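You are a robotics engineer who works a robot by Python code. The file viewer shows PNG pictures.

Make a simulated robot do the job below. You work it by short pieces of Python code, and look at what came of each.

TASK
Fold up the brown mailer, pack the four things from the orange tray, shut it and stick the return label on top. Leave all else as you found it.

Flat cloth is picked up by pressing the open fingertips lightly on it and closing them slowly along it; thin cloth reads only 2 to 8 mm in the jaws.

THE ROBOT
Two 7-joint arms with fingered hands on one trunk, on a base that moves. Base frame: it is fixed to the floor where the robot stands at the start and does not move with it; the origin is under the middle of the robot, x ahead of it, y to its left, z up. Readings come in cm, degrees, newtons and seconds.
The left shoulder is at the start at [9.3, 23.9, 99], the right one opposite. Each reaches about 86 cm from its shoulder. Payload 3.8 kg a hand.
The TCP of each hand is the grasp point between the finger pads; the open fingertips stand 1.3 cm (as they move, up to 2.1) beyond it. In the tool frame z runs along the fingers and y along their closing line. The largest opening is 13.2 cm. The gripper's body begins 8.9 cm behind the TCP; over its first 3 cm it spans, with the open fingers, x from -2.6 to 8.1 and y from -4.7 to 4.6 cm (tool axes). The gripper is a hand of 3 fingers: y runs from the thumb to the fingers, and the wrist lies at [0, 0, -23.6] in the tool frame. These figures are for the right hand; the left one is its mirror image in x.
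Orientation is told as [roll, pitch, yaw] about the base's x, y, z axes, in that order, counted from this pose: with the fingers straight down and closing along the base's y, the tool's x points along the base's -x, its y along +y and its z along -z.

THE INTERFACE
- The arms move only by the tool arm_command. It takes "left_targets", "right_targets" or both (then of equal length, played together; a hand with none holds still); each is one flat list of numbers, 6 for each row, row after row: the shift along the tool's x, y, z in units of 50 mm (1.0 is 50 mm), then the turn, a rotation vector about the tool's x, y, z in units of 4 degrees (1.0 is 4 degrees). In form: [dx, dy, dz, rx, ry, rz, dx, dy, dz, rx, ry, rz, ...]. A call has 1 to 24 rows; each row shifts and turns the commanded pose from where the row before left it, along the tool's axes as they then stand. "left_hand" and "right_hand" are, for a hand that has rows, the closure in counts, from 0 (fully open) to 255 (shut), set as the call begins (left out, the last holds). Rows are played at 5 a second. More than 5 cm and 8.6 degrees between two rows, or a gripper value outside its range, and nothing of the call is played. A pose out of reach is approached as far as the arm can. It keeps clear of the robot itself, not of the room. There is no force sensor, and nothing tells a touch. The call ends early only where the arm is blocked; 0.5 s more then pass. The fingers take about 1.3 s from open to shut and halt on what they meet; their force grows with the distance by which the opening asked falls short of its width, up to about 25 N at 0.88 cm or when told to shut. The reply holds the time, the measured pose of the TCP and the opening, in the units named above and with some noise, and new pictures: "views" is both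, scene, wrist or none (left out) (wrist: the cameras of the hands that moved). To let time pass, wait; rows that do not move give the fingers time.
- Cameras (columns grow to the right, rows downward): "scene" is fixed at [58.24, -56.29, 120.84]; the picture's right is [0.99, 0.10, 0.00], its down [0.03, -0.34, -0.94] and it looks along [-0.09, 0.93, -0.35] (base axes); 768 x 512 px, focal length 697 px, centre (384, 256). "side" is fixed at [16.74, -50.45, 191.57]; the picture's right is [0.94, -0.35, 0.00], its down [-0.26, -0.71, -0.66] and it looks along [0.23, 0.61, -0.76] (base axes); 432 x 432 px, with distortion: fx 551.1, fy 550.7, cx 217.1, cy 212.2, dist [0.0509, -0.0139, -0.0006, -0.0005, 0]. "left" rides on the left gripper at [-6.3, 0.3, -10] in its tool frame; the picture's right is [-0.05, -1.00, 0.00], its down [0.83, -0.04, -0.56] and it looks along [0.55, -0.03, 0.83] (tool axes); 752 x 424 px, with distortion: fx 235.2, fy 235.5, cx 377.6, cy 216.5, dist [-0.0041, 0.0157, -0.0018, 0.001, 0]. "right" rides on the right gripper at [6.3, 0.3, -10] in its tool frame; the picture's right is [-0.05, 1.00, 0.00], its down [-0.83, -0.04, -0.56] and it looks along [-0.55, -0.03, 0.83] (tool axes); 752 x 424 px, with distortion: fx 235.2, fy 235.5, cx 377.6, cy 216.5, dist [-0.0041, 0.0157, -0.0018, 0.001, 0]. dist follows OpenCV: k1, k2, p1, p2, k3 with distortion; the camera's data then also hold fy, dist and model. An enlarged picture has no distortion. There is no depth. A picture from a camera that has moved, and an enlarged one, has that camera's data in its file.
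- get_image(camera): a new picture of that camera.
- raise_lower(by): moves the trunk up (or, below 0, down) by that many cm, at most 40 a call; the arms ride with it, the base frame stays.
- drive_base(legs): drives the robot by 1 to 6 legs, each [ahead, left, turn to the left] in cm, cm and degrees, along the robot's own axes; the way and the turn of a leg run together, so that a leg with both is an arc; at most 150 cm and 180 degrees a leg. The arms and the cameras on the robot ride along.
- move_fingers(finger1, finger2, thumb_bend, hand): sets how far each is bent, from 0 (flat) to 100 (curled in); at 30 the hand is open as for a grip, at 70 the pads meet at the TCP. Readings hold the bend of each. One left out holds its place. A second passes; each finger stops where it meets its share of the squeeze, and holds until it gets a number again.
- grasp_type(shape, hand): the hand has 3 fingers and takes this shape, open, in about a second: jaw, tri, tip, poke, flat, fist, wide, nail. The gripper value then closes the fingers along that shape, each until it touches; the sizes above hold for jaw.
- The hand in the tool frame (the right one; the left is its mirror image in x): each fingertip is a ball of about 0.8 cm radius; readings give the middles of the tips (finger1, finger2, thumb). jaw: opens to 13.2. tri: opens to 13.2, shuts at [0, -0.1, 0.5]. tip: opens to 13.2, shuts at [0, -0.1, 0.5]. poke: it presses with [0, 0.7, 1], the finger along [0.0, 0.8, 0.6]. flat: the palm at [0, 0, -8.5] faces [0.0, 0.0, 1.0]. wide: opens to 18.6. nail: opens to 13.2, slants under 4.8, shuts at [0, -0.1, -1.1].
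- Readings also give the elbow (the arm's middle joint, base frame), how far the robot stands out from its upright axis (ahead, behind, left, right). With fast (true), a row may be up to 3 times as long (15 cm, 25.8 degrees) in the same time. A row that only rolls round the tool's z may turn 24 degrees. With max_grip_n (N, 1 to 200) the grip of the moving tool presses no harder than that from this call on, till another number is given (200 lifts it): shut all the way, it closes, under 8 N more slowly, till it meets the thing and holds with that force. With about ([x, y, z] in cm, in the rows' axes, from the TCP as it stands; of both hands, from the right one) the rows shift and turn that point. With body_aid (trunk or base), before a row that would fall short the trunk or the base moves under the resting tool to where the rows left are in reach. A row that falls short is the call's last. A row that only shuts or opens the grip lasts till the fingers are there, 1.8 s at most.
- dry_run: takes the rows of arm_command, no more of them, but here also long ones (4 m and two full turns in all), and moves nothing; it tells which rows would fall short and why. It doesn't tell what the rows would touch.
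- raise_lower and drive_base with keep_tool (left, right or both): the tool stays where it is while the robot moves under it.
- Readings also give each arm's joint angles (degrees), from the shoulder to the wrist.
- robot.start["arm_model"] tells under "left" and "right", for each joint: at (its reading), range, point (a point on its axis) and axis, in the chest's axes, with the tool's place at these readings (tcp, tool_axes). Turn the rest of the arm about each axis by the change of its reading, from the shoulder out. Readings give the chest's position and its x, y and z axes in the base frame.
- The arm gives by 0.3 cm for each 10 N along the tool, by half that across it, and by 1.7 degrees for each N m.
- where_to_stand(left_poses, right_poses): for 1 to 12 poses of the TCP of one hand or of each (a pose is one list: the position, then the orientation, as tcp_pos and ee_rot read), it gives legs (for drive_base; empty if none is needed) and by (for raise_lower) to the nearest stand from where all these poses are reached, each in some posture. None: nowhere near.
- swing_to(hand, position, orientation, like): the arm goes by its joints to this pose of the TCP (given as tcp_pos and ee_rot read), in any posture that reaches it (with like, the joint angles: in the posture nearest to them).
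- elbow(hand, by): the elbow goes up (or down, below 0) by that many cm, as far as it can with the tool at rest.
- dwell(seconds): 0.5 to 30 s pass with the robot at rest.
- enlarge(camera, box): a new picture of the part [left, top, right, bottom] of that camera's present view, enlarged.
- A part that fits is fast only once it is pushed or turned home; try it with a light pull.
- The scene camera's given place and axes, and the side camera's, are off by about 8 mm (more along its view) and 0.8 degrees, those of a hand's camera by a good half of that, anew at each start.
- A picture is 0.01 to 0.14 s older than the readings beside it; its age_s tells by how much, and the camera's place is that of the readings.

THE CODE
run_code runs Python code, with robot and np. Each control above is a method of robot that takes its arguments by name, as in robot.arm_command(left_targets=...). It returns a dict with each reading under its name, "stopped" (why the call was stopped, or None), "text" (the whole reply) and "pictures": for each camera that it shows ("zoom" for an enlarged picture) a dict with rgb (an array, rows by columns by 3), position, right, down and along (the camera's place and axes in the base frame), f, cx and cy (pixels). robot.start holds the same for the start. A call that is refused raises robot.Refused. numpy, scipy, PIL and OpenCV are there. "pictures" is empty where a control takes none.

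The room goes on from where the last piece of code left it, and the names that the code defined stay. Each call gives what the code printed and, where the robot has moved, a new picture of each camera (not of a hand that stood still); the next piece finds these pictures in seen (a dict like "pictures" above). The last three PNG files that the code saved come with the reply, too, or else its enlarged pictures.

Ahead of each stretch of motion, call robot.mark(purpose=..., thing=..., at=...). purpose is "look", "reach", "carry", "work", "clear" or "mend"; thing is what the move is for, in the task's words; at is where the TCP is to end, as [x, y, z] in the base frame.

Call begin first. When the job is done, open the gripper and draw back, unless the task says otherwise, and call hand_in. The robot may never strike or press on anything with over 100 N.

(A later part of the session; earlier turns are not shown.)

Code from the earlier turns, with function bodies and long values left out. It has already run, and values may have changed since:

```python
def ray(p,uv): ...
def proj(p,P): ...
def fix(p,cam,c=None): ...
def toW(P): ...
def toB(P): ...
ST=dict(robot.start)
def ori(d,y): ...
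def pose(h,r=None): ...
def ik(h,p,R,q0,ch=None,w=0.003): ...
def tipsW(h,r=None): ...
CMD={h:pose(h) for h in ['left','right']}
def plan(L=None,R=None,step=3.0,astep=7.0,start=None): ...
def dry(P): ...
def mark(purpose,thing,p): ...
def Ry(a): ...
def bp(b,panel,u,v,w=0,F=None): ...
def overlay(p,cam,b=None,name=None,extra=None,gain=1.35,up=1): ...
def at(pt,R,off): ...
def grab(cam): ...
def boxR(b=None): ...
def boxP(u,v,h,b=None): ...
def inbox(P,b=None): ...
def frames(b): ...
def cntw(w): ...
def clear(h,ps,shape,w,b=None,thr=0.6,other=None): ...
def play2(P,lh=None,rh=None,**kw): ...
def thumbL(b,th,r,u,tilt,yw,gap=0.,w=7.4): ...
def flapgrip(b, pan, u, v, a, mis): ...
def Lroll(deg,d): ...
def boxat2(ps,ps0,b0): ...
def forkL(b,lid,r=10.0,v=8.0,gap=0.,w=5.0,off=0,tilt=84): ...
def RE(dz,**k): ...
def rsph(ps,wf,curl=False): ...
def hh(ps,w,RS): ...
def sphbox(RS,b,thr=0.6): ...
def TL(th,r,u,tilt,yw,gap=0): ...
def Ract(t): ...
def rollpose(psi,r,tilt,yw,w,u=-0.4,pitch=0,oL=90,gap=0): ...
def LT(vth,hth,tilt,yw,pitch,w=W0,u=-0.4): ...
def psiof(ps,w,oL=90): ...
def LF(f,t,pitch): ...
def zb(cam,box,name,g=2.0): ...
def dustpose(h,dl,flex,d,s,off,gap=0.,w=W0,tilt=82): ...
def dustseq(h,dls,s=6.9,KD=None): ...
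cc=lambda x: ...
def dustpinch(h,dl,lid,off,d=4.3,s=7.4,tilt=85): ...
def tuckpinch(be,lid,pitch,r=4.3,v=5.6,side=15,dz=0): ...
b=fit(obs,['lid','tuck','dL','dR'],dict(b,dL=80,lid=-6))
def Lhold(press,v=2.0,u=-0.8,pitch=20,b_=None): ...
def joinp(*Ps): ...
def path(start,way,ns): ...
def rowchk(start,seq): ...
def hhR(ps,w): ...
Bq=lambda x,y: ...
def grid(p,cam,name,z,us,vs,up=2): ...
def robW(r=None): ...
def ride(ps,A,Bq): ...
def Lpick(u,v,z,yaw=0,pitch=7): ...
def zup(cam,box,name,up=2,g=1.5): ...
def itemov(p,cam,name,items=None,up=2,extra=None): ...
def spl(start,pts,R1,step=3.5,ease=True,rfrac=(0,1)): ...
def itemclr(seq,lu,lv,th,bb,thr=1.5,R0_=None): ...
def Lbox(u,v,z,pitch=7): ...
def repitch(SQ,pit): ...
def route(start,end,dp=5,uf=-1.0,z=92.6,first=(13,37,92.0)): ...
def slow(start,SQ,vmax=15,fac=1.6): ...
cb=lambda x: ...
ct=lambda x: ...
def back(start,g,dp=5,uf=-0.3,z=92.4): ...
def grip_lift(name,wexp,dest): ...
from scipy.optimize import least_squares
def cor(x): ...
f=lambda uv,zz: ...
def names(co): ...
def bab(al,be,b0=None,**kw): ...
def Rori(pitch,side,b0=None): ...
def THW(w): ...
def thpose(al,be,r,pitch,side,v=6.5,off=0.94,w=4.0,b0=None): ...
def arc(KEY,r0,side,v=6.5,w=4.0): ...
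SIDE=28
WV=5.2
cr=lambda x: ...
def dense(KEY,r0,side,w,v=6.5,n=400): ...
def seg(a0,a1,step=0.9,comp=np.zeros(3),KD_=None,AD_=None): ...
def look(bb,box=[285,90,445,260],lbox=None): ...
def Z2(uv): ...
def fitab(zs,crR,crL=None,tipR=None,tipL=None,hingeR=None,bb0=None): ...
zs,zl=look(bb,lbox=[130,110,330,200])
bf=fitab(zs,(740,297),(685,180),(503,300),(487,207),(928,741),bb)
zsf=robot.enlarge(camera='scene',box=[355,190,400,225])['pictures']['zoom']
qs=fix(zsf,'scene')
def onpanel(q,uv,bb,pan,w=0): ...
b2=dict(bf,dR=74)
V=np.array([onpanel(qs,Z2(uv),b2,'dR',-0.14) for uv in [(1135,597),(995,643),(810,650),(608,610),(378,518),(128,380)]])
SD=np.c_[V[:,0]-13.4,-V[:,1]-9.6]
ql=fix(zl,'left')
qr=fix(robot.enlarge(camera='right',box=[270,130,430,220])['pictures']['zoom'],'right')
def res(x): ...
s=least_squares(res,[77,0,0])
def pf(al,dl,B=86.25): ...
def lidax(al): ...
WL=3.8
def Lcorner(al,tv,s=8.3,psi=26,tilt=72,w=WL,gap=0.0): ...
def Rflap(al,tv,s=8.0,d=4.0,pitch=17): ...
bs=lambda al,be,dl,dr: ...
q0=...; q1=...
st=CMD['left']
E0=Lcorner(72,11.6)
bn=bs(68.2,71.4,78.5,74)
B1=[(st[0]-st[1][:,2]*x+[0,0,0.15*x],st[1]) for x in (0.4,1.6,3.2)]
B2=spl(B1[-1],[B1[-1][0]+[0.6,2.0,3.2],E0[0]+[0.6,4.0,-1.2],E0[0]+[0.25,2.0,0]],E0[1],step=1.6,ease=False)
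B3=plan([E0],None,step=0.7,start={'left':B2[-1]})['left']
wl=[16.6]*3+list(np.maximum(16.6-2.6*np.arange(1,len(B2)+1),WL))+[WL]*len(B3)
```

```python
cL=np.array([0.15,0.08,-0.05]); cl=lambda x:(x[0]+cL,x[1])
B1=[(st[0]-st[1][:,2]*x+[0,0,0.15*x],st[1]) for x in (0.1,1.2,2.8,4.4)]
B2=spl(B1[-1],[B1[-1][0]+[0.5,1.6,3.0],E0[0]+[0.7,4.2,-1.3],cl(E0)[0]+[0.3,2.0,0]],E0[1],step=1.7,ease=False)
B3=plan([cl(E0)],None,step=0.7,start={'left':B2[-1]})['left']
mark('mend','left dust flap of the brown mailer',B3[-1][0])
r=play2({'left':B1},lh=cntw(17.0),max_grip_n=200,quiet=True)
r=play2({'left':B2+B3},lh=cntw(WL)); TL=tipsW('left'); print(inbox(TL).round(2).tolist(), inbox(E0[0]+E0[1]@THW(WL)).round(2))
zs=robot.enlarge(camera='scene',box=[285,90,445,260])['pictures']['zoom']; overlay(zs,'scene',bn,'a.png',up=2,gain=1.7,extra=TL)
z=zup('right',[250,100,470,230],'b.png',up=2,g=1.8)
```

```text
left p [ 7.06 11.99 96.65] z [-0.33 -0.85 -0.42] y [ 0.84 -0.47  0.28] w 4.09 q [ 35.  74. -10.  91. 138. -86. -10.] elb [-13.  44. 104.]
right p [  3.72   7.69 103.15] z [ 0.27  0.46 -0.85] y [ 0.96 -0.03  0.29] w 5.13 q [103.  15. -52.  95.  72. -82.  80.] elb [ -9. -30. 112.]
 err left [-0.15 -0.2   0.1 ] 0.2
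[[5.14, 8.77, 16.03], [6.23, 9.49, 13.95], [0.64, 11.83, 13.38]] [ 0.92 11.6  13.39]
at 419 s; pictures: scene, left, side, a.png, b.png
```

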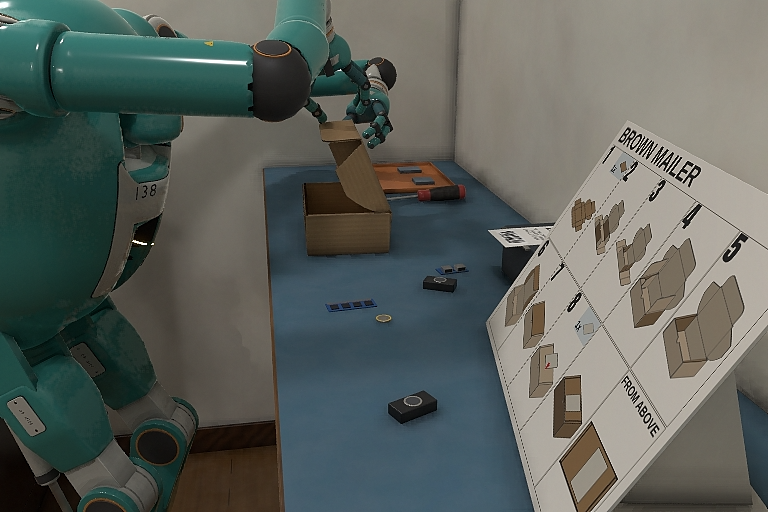

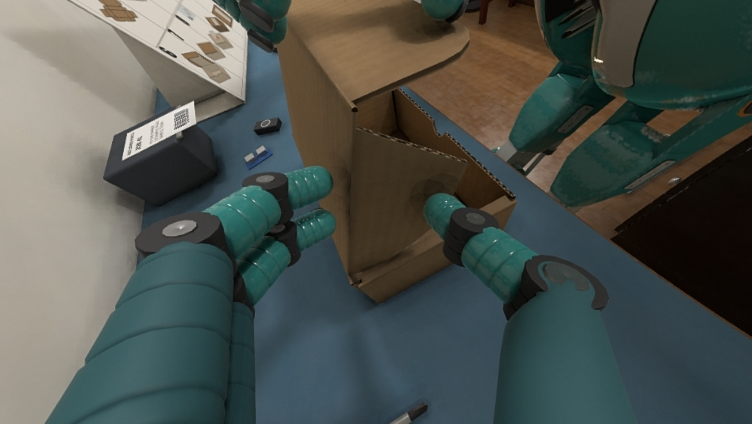

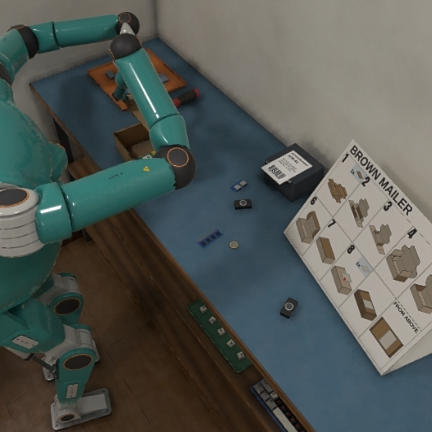

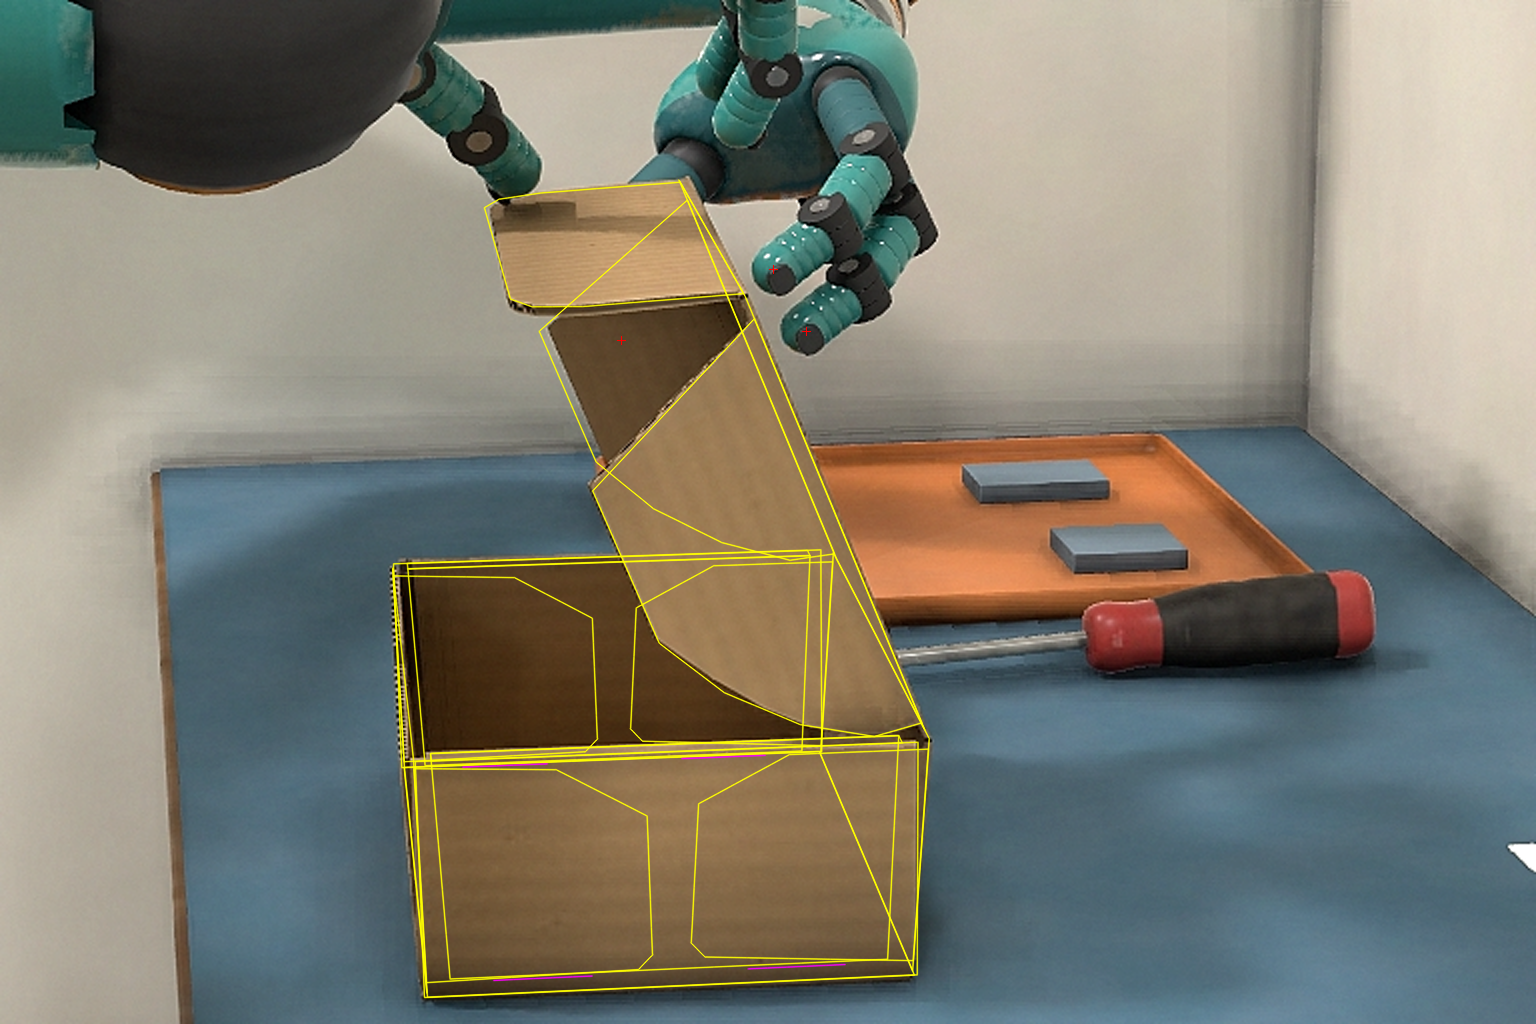

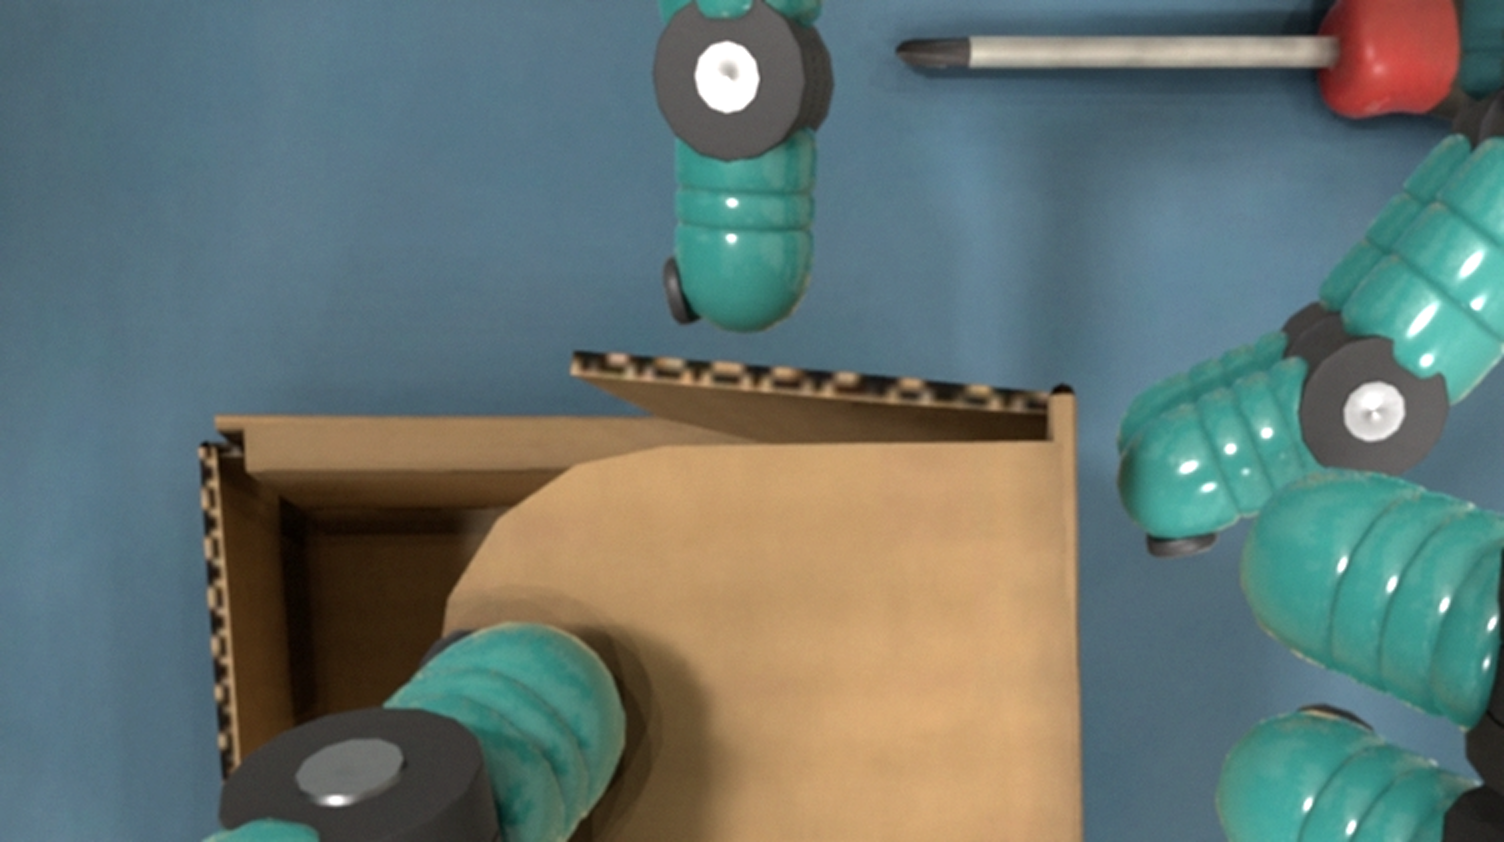

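```python
st=CMD['right']; Rb=boxR(b); cR=np.array([0.15,0.1,-0.1])
ER=cr(Rflap(72,12.2)); bfree=bs(72.5,49,78.5,74)
U=[(st[0]+Rb@d_,st[1]) for d_ in ([0.6,0,0.7],[1.2,0,1.5],[1.8,0,2.4],[2.3,-0.3,3.4])]
V_=spl(U[-1],[U[-1][0]+Rb@[0.7,-5,0.9],boxP(3.6,-10,24.2),boxP(3.8,-14.3,21.0),ER[0]+Rb@[0,-1.6,1.5],ER[0]],ER[1],step=3.0)
for ps in U+V_: print(inbox(ps[0]).round(1),clear('right',ps,'wide',WV,bfree,2.0,('left',*pose('left'),'wide',4.0)))
print(rowchk(st,U+V_)); r=dry({'right':U+V_})
```

```text
[ 1.   6.4 21.5] {'lid': ('f2_tip', 1.87), 'tuck': ('th_d', -0.15)}
[ 1.6  6.4 22.3] {'tuck': ('th_d', -0.92)}
[ 2.2  6.4 23.2] {'tuck': ('th_tip', -0.12)}
[ 2.7  6.1 24.2] {'tuck': ('th_tip', 1.0)}
[ 3.   4.6 24.6] {'tuck': ('th_tip', 1.47)}
[ 3.3  1.8 25.1] {}
[ 3.4 -1.1 25.1] {}
[ 3.5 -4.  24.9] {'tuck': ('th_tip', 1.97)}
[ 3.5 -6.9 24.7] {'tuck': ('th_tip', 1.74)}
[ 3.6 -9.8 24.2] {'tuck': ('th_tip', 1.4)}
[  3.7 -12.5  23.2] {}
[  3.8 -14.3  21.1] {}
[  4.  -14.2  18.2] {}
[  4.2 -13.6  15.4] {'dR': ('th_tip', 1.71)}
[  4.2 -12.4  14.4] {'dR': ('th_tip', 0.39)}
(np.float64(2.9), np.float64(0.0))
every row is in reach
right fingertips at the last pose, as now bent (base frame): [[50.3, 53.7, 97.8], [51.1, 51.7, 96.7], [44.2, 51.2, 95.3]]
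at 419 s; pictures: scene, side
```

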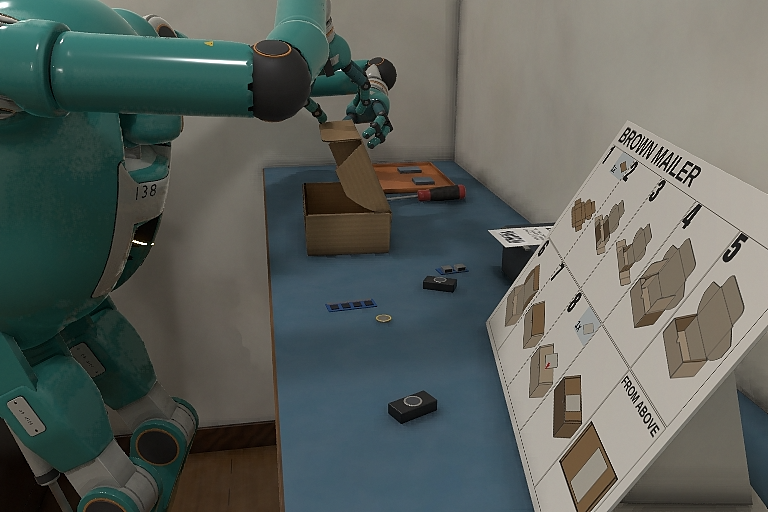

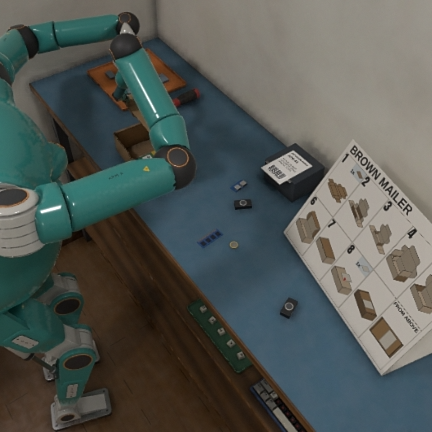

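```python
U[-1]=(st[0]+Rb@[2.4,-0.2,3.6],st[1])
V_=spl(U[-1],[U[-1][0]+Rb@[0.9,-5,1.1],boxP(4.0,-10.2,24.9),boxP(4.0,-14.6,21.0),ER[0]+Rb@[0,-1.7,1.5],ER[0]+Rb@[0,-0.2,0]],ER[1],step=3.0)
mark('mend','right dust flap of the brown mailer',V_[-1][0])
r=play2({'right':U+V_}); TR=tipsW('right'); TL=tipsW('left'); print(inbox(TR).round(2).tolist(),inbox(TL).round(2).tolist())
zs=robot.enlarge(camera='scene',box=[285,90,445,260])['pictures']['zoom']; overlay(zs,'scene',bfree,'a.png',up=2,gain=1.7,extra=np.r_[TL,TR])
pr=grab('right'); overlay(pr,'right',bfree,'b.png',up=2,gain=1.6,extra=TR)
```

```text
left p [ 7.13 12.26 96.66] z [-0.33 -0.85 -0.42] y [ 0.84 -0.47  0.28] w 3.8 q [ 35.  74. -10.  92. 138. -86.  -9.] elb [-12.  44. 104.]
right p [  6.78 -11.13  96.64] z [ 0.28  0.46 -0.85] y [ 0.96 -0.03  0.29] w 5.21 q [ 84.  38. -45. 106.  76. -81.  61.] elb [-15. -45. 106.]
 err right [-0.18  0.16 -0.01] 0.2
[[7.25, -11.07, 15.52], [7.61, -13.2, 14.41], [0.68, -12.24, 13.06]] [[5.21, 9.04, 16.04], [6.16, 9.75, 13.91], [0.98, 11.84, 13.46]]
at 423 s; pictures: scene, right, side, a.png, b.png
```

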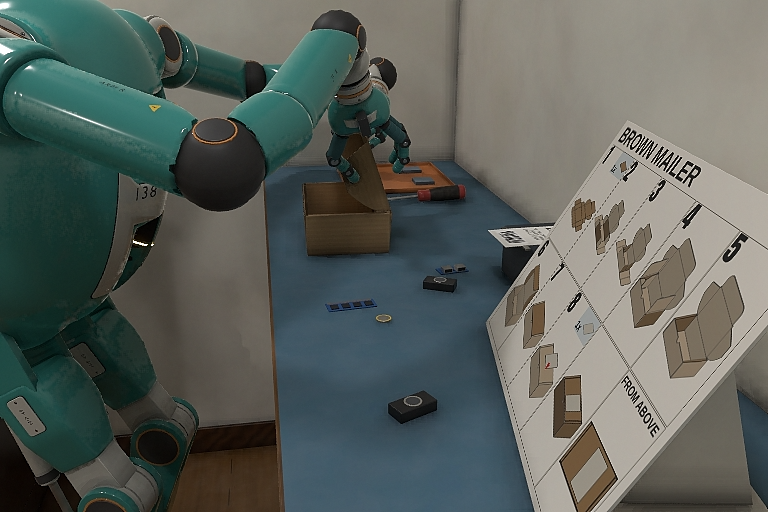

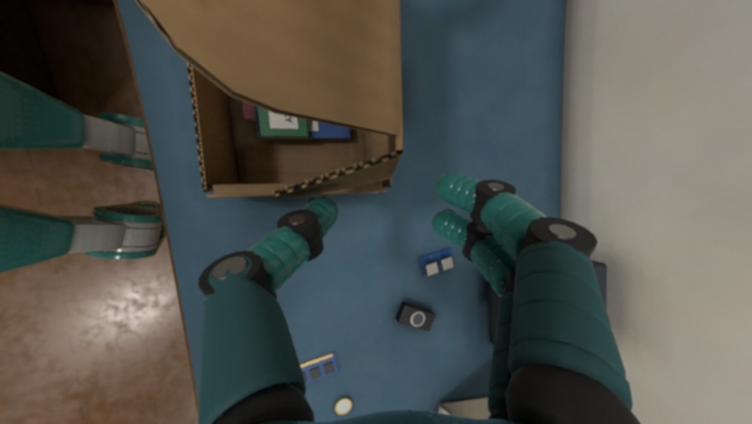

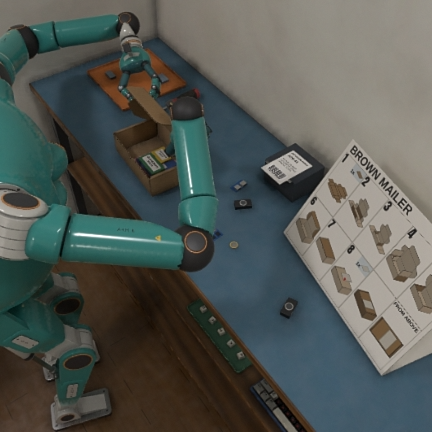

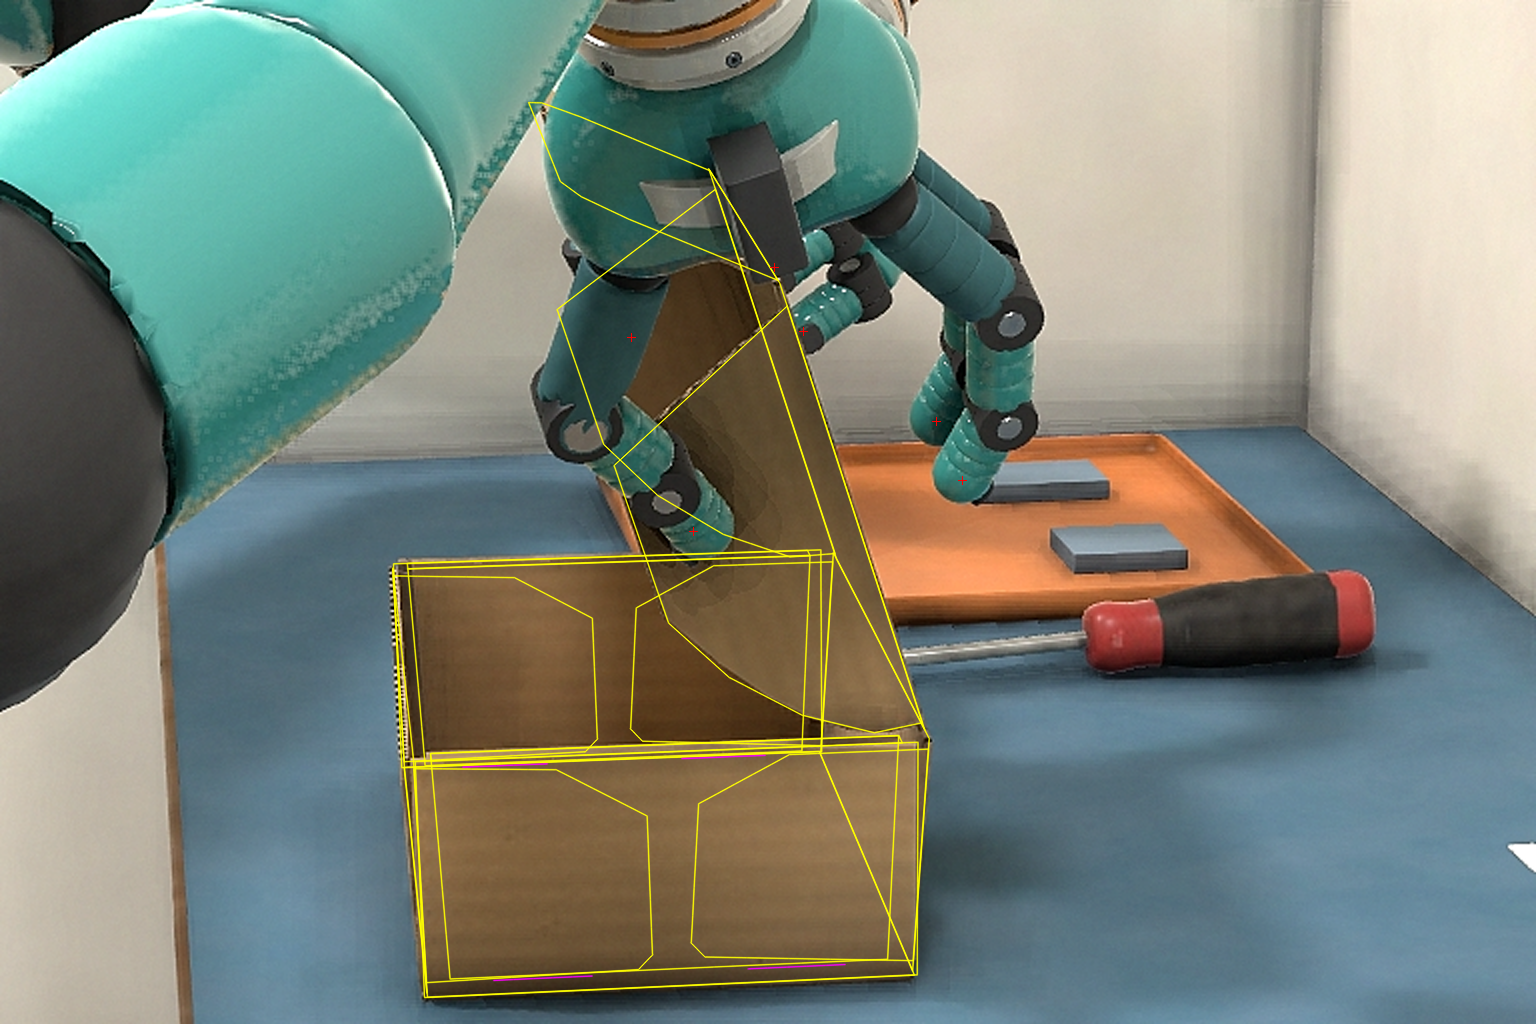

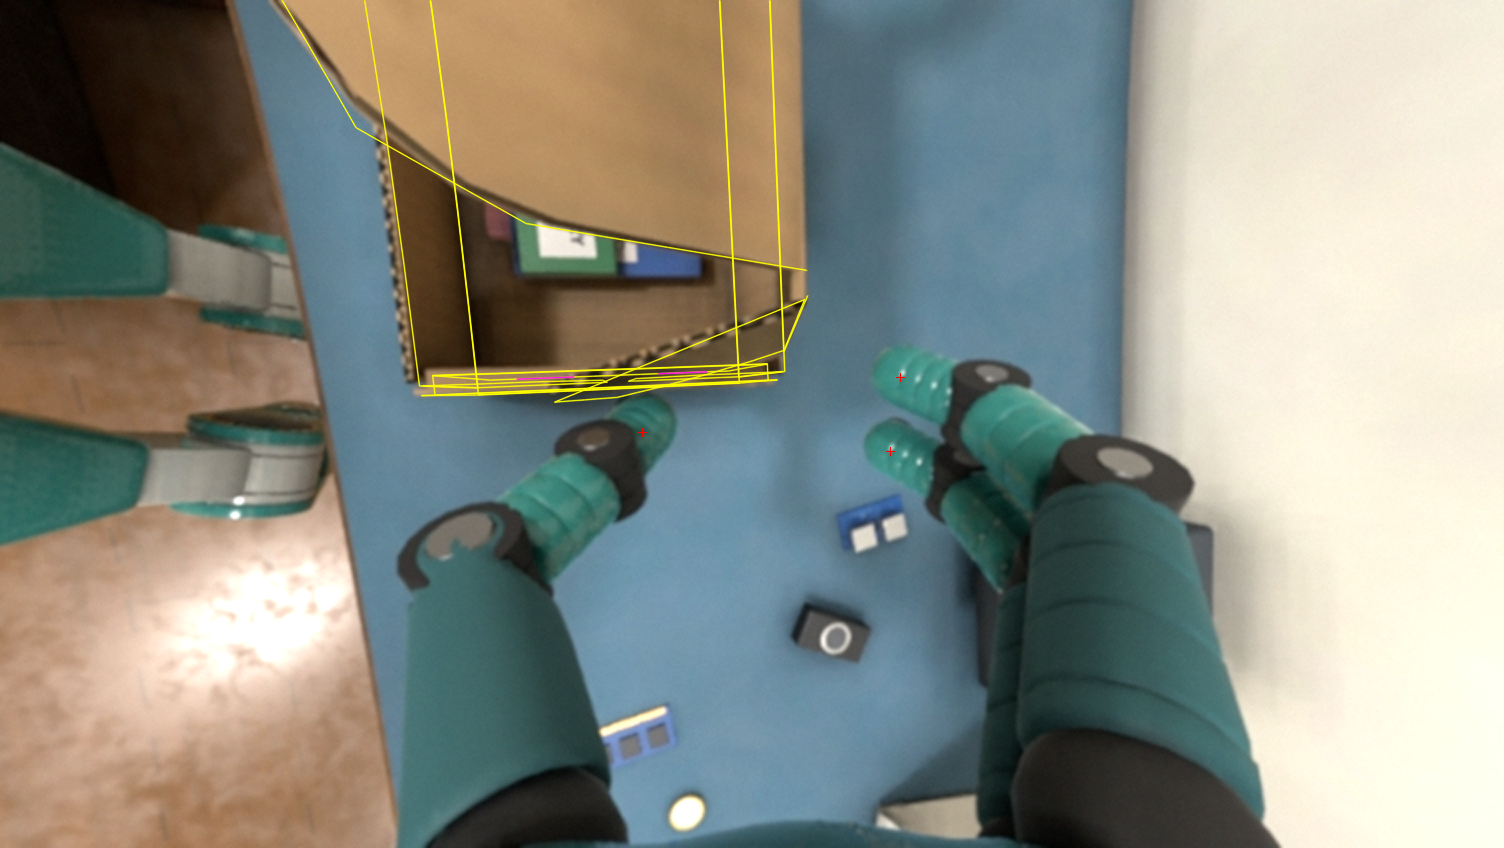

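```python
cL=np.array([0.1,-0.1,-0.05]); cR=np.array([0.2,-0.1,0.05])
P=plan([cl(Lcorner(72,10.3))],[cr(Rflap(72,10.3))],step=0.55)
mark('work','dust flaps of the brown mailer',P['left'][-1][0])
r=play2(P); TR=tipsW('right'); TL=tipsW('left'); print(inbox(TR).round(2).tolist(),inbox(TL).round(2).tolist())
bb=bs(72.3,49,93,93)
z=zup('right',[190,100,450,250],'a.png',up=2,g=1.8)
z=zup('left',[280,110,560,320],'b.png',up=2,g=1.8)
zs=robot.enlarge(camera='scene',box=[285,90,445,260])['pictures']['zoom']; overlay(zs,'scene',bb,'c.png',up=2,gain=1.7,extra=np.r_[TL,TR])
```

```text
left p [ 7.14 10.48 96.74] z [-0.33 -0.84 -0.42] y [ 0.84 -0.47  0.28] w 3.92 q [ 36.  73. -11.  93. 137. -84.  -8.] elb [-12.  43. 104.]
right p [ 6.96 -9.45 96.85] z [ 0.28  0.46 -0.85] y [ 0.96 -0.03  0.29] w 5.08 q [ 85.  36. -46. 105.  75. -81.  62.] elb [-14. -44. 106.]
 err left [ 0.02 -0.23  0.19] 0.2
 err right [-0.12 -0.06  0.05] 0.2
[[7.36, -9.38, 15.73], [7.72, -11.51, 14.62], [0.8, -10.56, 13.27]] [[5.29, 7.36, 16.11], [6.23, 7.97, 13.99], [1.05, 10.07, 13.54]]
at 424 s; pictures: scene, right, left, side, a.png, b.png, c.png
```

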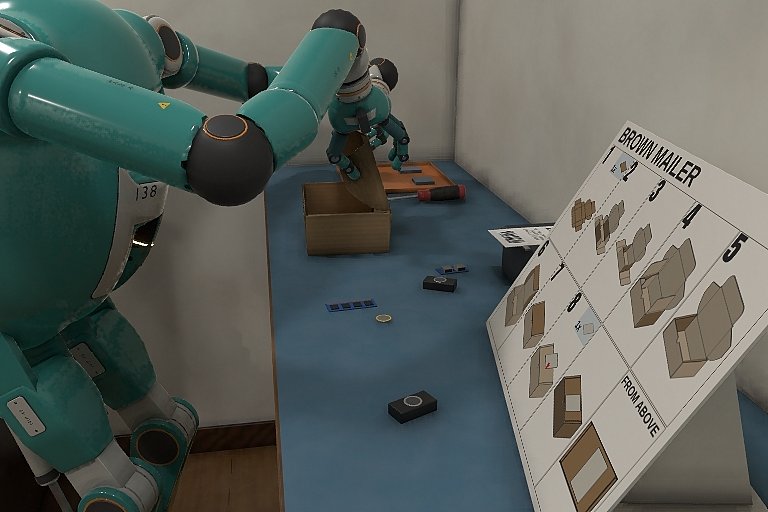

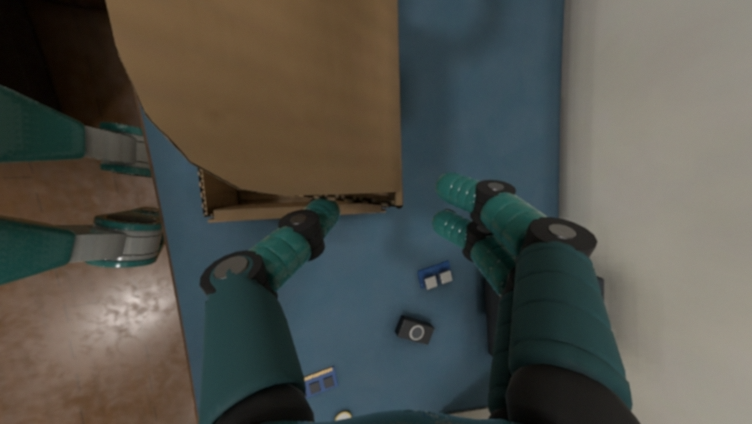

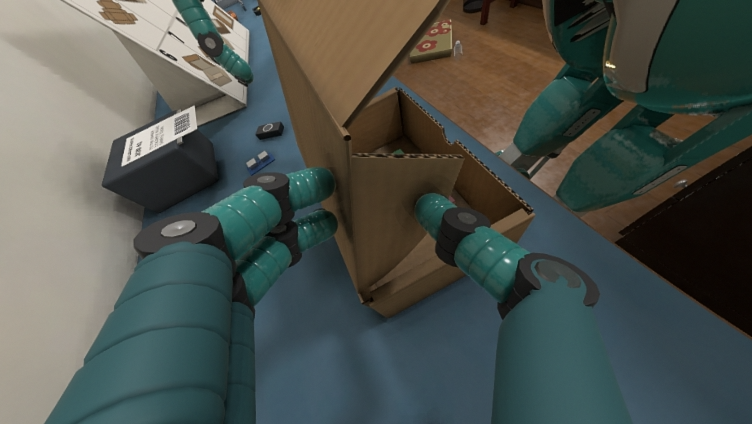

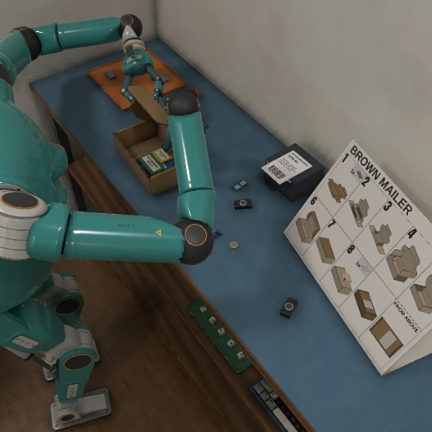

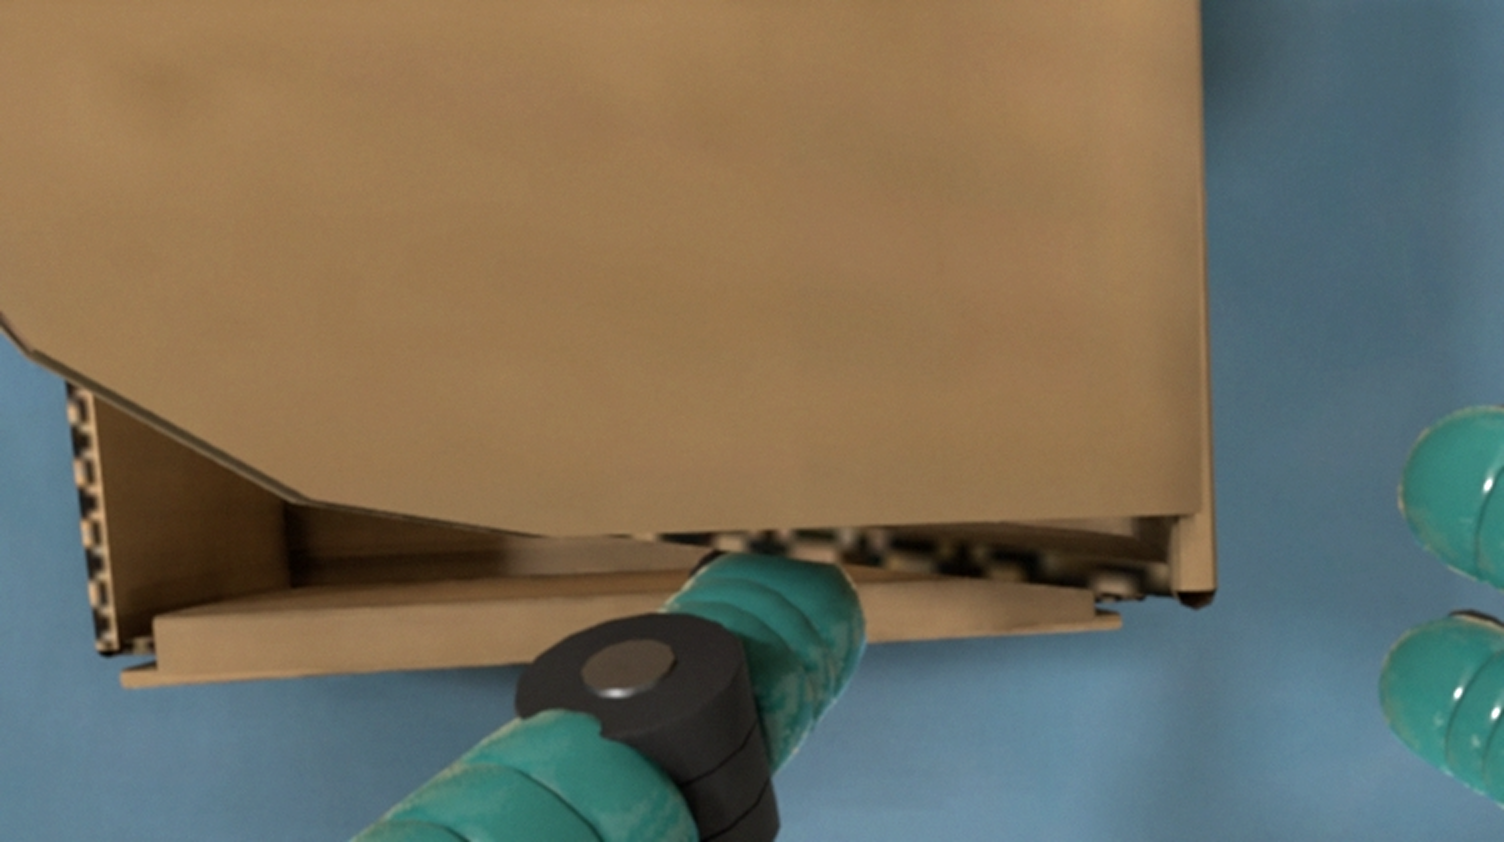

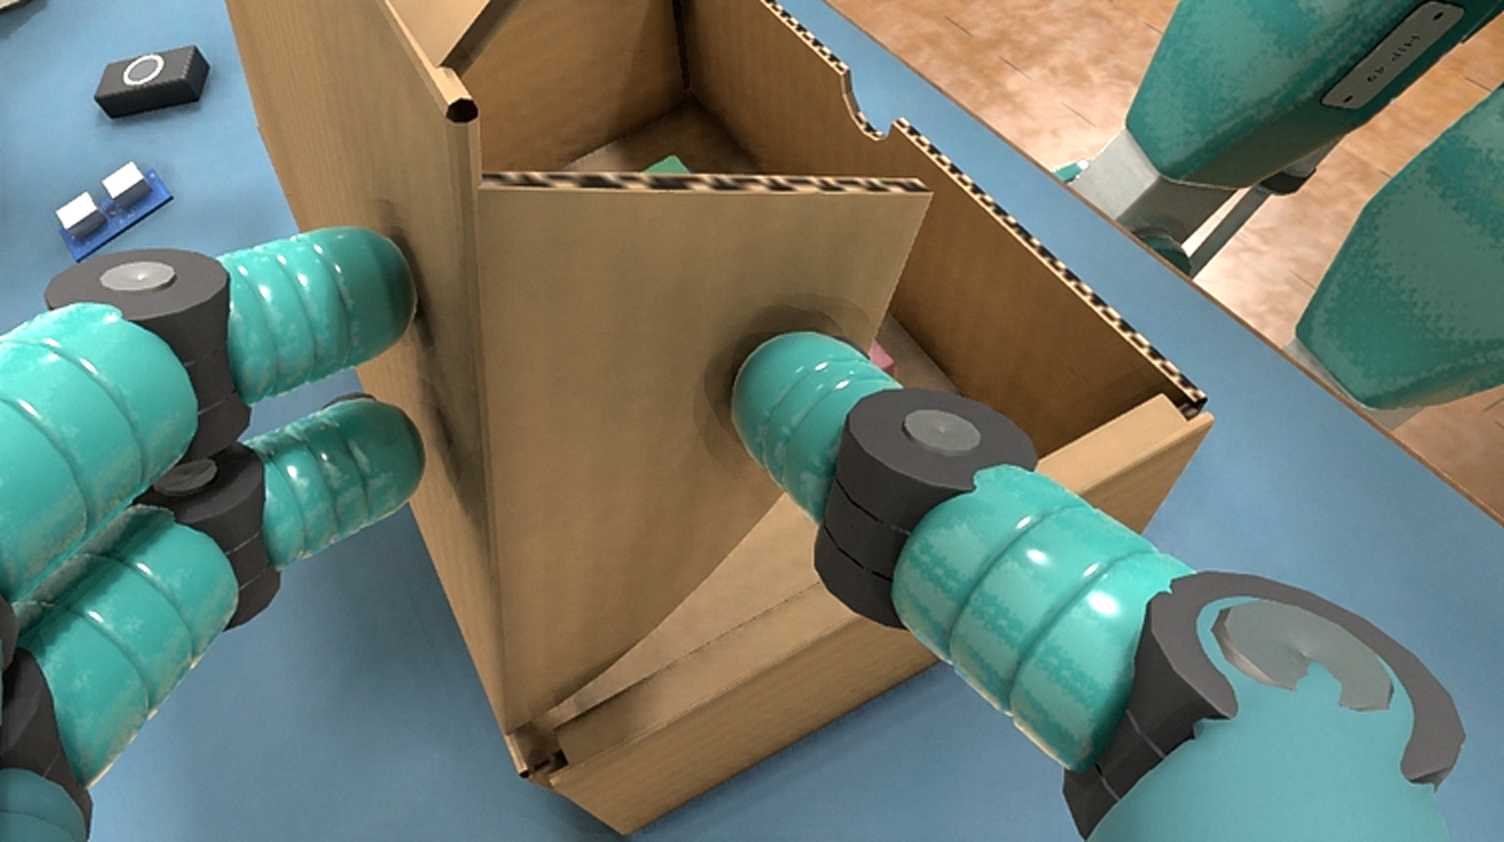

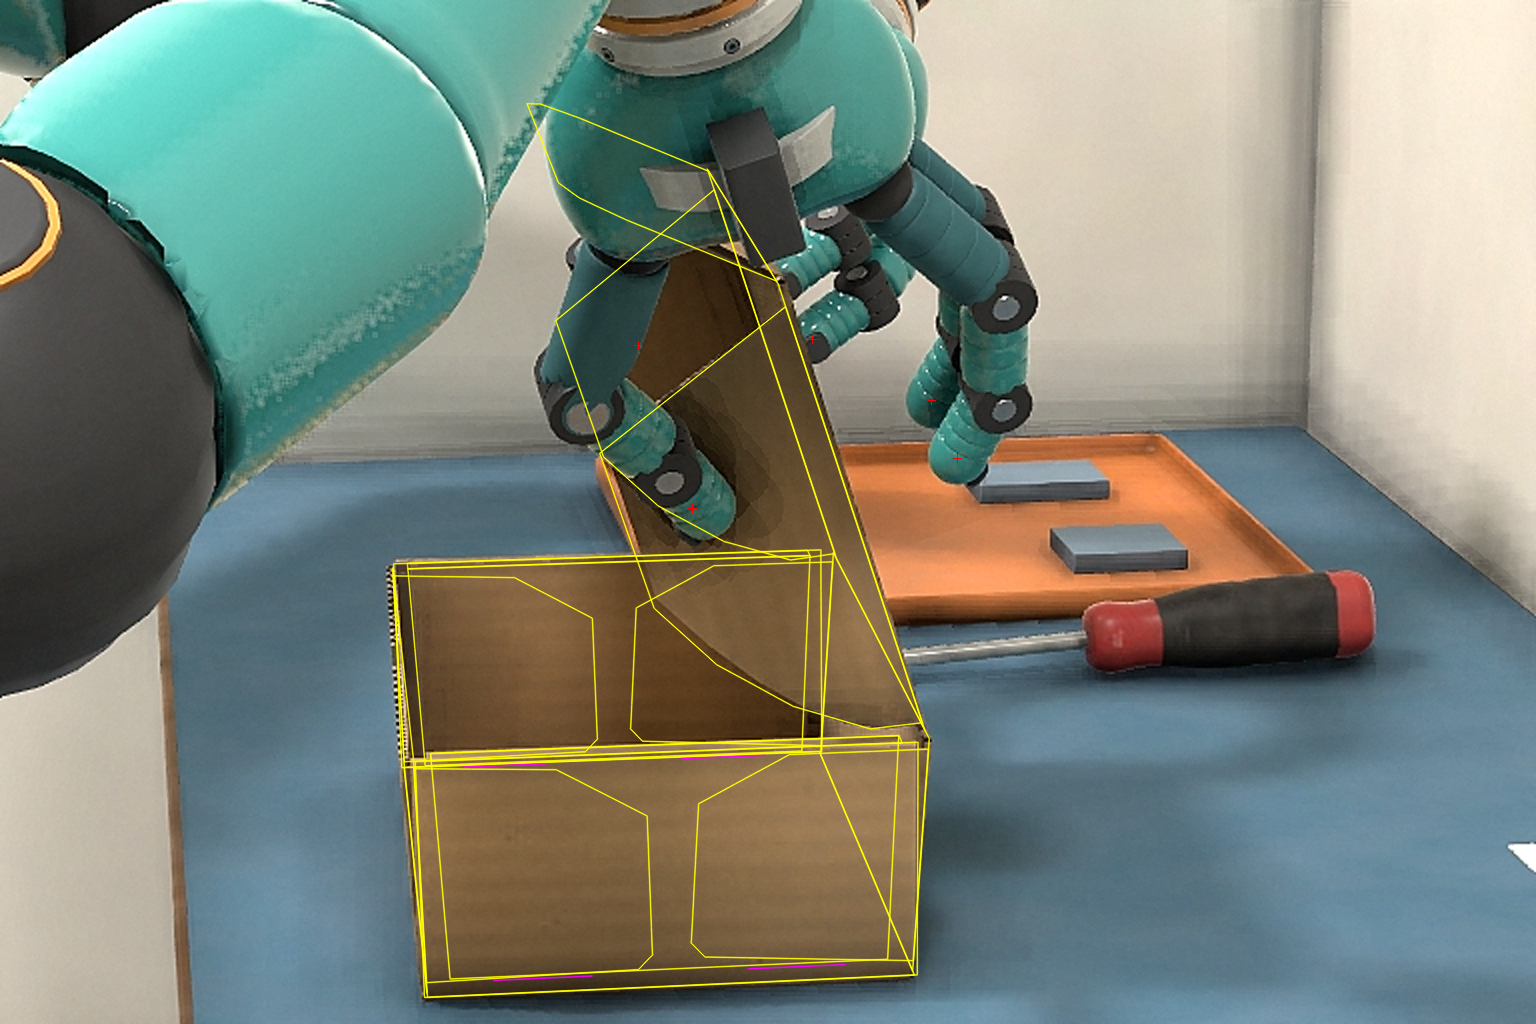

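```python
als=np.linspace(72,48,9)[1:]
P={'left':[cl(Lcorner(a,10.45)) for a in als],'right':[cr(Rflap(a,10.3)) for a in als]}
for a,pl_,pr_ in list(zip(als,P['left'],P['right']))[3::4]: print(a,clear('left',pl_,'wide',WL,bs(a,48,93,93),1.2),clear('right',pr_,'wide',WV,bs(a,48,93,93),1.2))
mark('work','lid of the brown mailer',P['left'][-1][0])
r=play2(P); TR=tipsW('right'); TL=tipsW('left'); print(inbox(TR).round(2).tolist(),inbox(TL).round(2).tolist())
bb=bs(48.5,48,93,93)
z=zup('right',[190,100,450,250],'a.png',up=2,g=1.8)
z=zup('left',[280,110,560,320],'b.png',up=2,g=1.8)
zs=robot.enlarge(camera='scene',box=[285,90,445,260])['pictures']['zoom']; overlay(zs,'scene',bb,'c.png',up=2,gain=1.7,extra=np.r_[TL,TR])
```

```text
60.0 {'lid': ('f1_tip', 0.06), 'dL': ('th_tip', -0.04)} {'dR': ('th_tip', 0.05)}
48.0 {'lid': ('f1_tip', 0.04), 'dL': ('th_tip', -0.04)} {'dR': ('th_tip', 0.05)}
left p [ 4.25 10.7  94.35] z [-0.14 -0.85 -0.51] y [ 0.65 -0.46  0.6 ] w 3.89 q [ 17.  75.   3. 110. 129. -69. -23.] elb [-18.  47. 104.]
right p [ 5.13 -9.46 93.85] z [ 0.28  0.46 -0.84] y [ 0.96 -0.04  0.29] w 5.12 q [ 80.  37. -48. 110.  71. -79.  64.] elb [-15. -45. 104.]
 err left [-0.06 -0.26 -0.05] 0.2
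 err right [ 0.09 -0.14  0.16] 0.1
[[5.53, -9.46, 12.73], [5.89, -11.59, 11.62], [-1.04, -10.63, 10.27]] [[1.63, 7.32, 14.29], [3.37, 8.07, 12.73], [-1.23, 10.2, 10.2]]
at 426 s; pictures: scene, right, left, side, a.png, b.png, c.png
```

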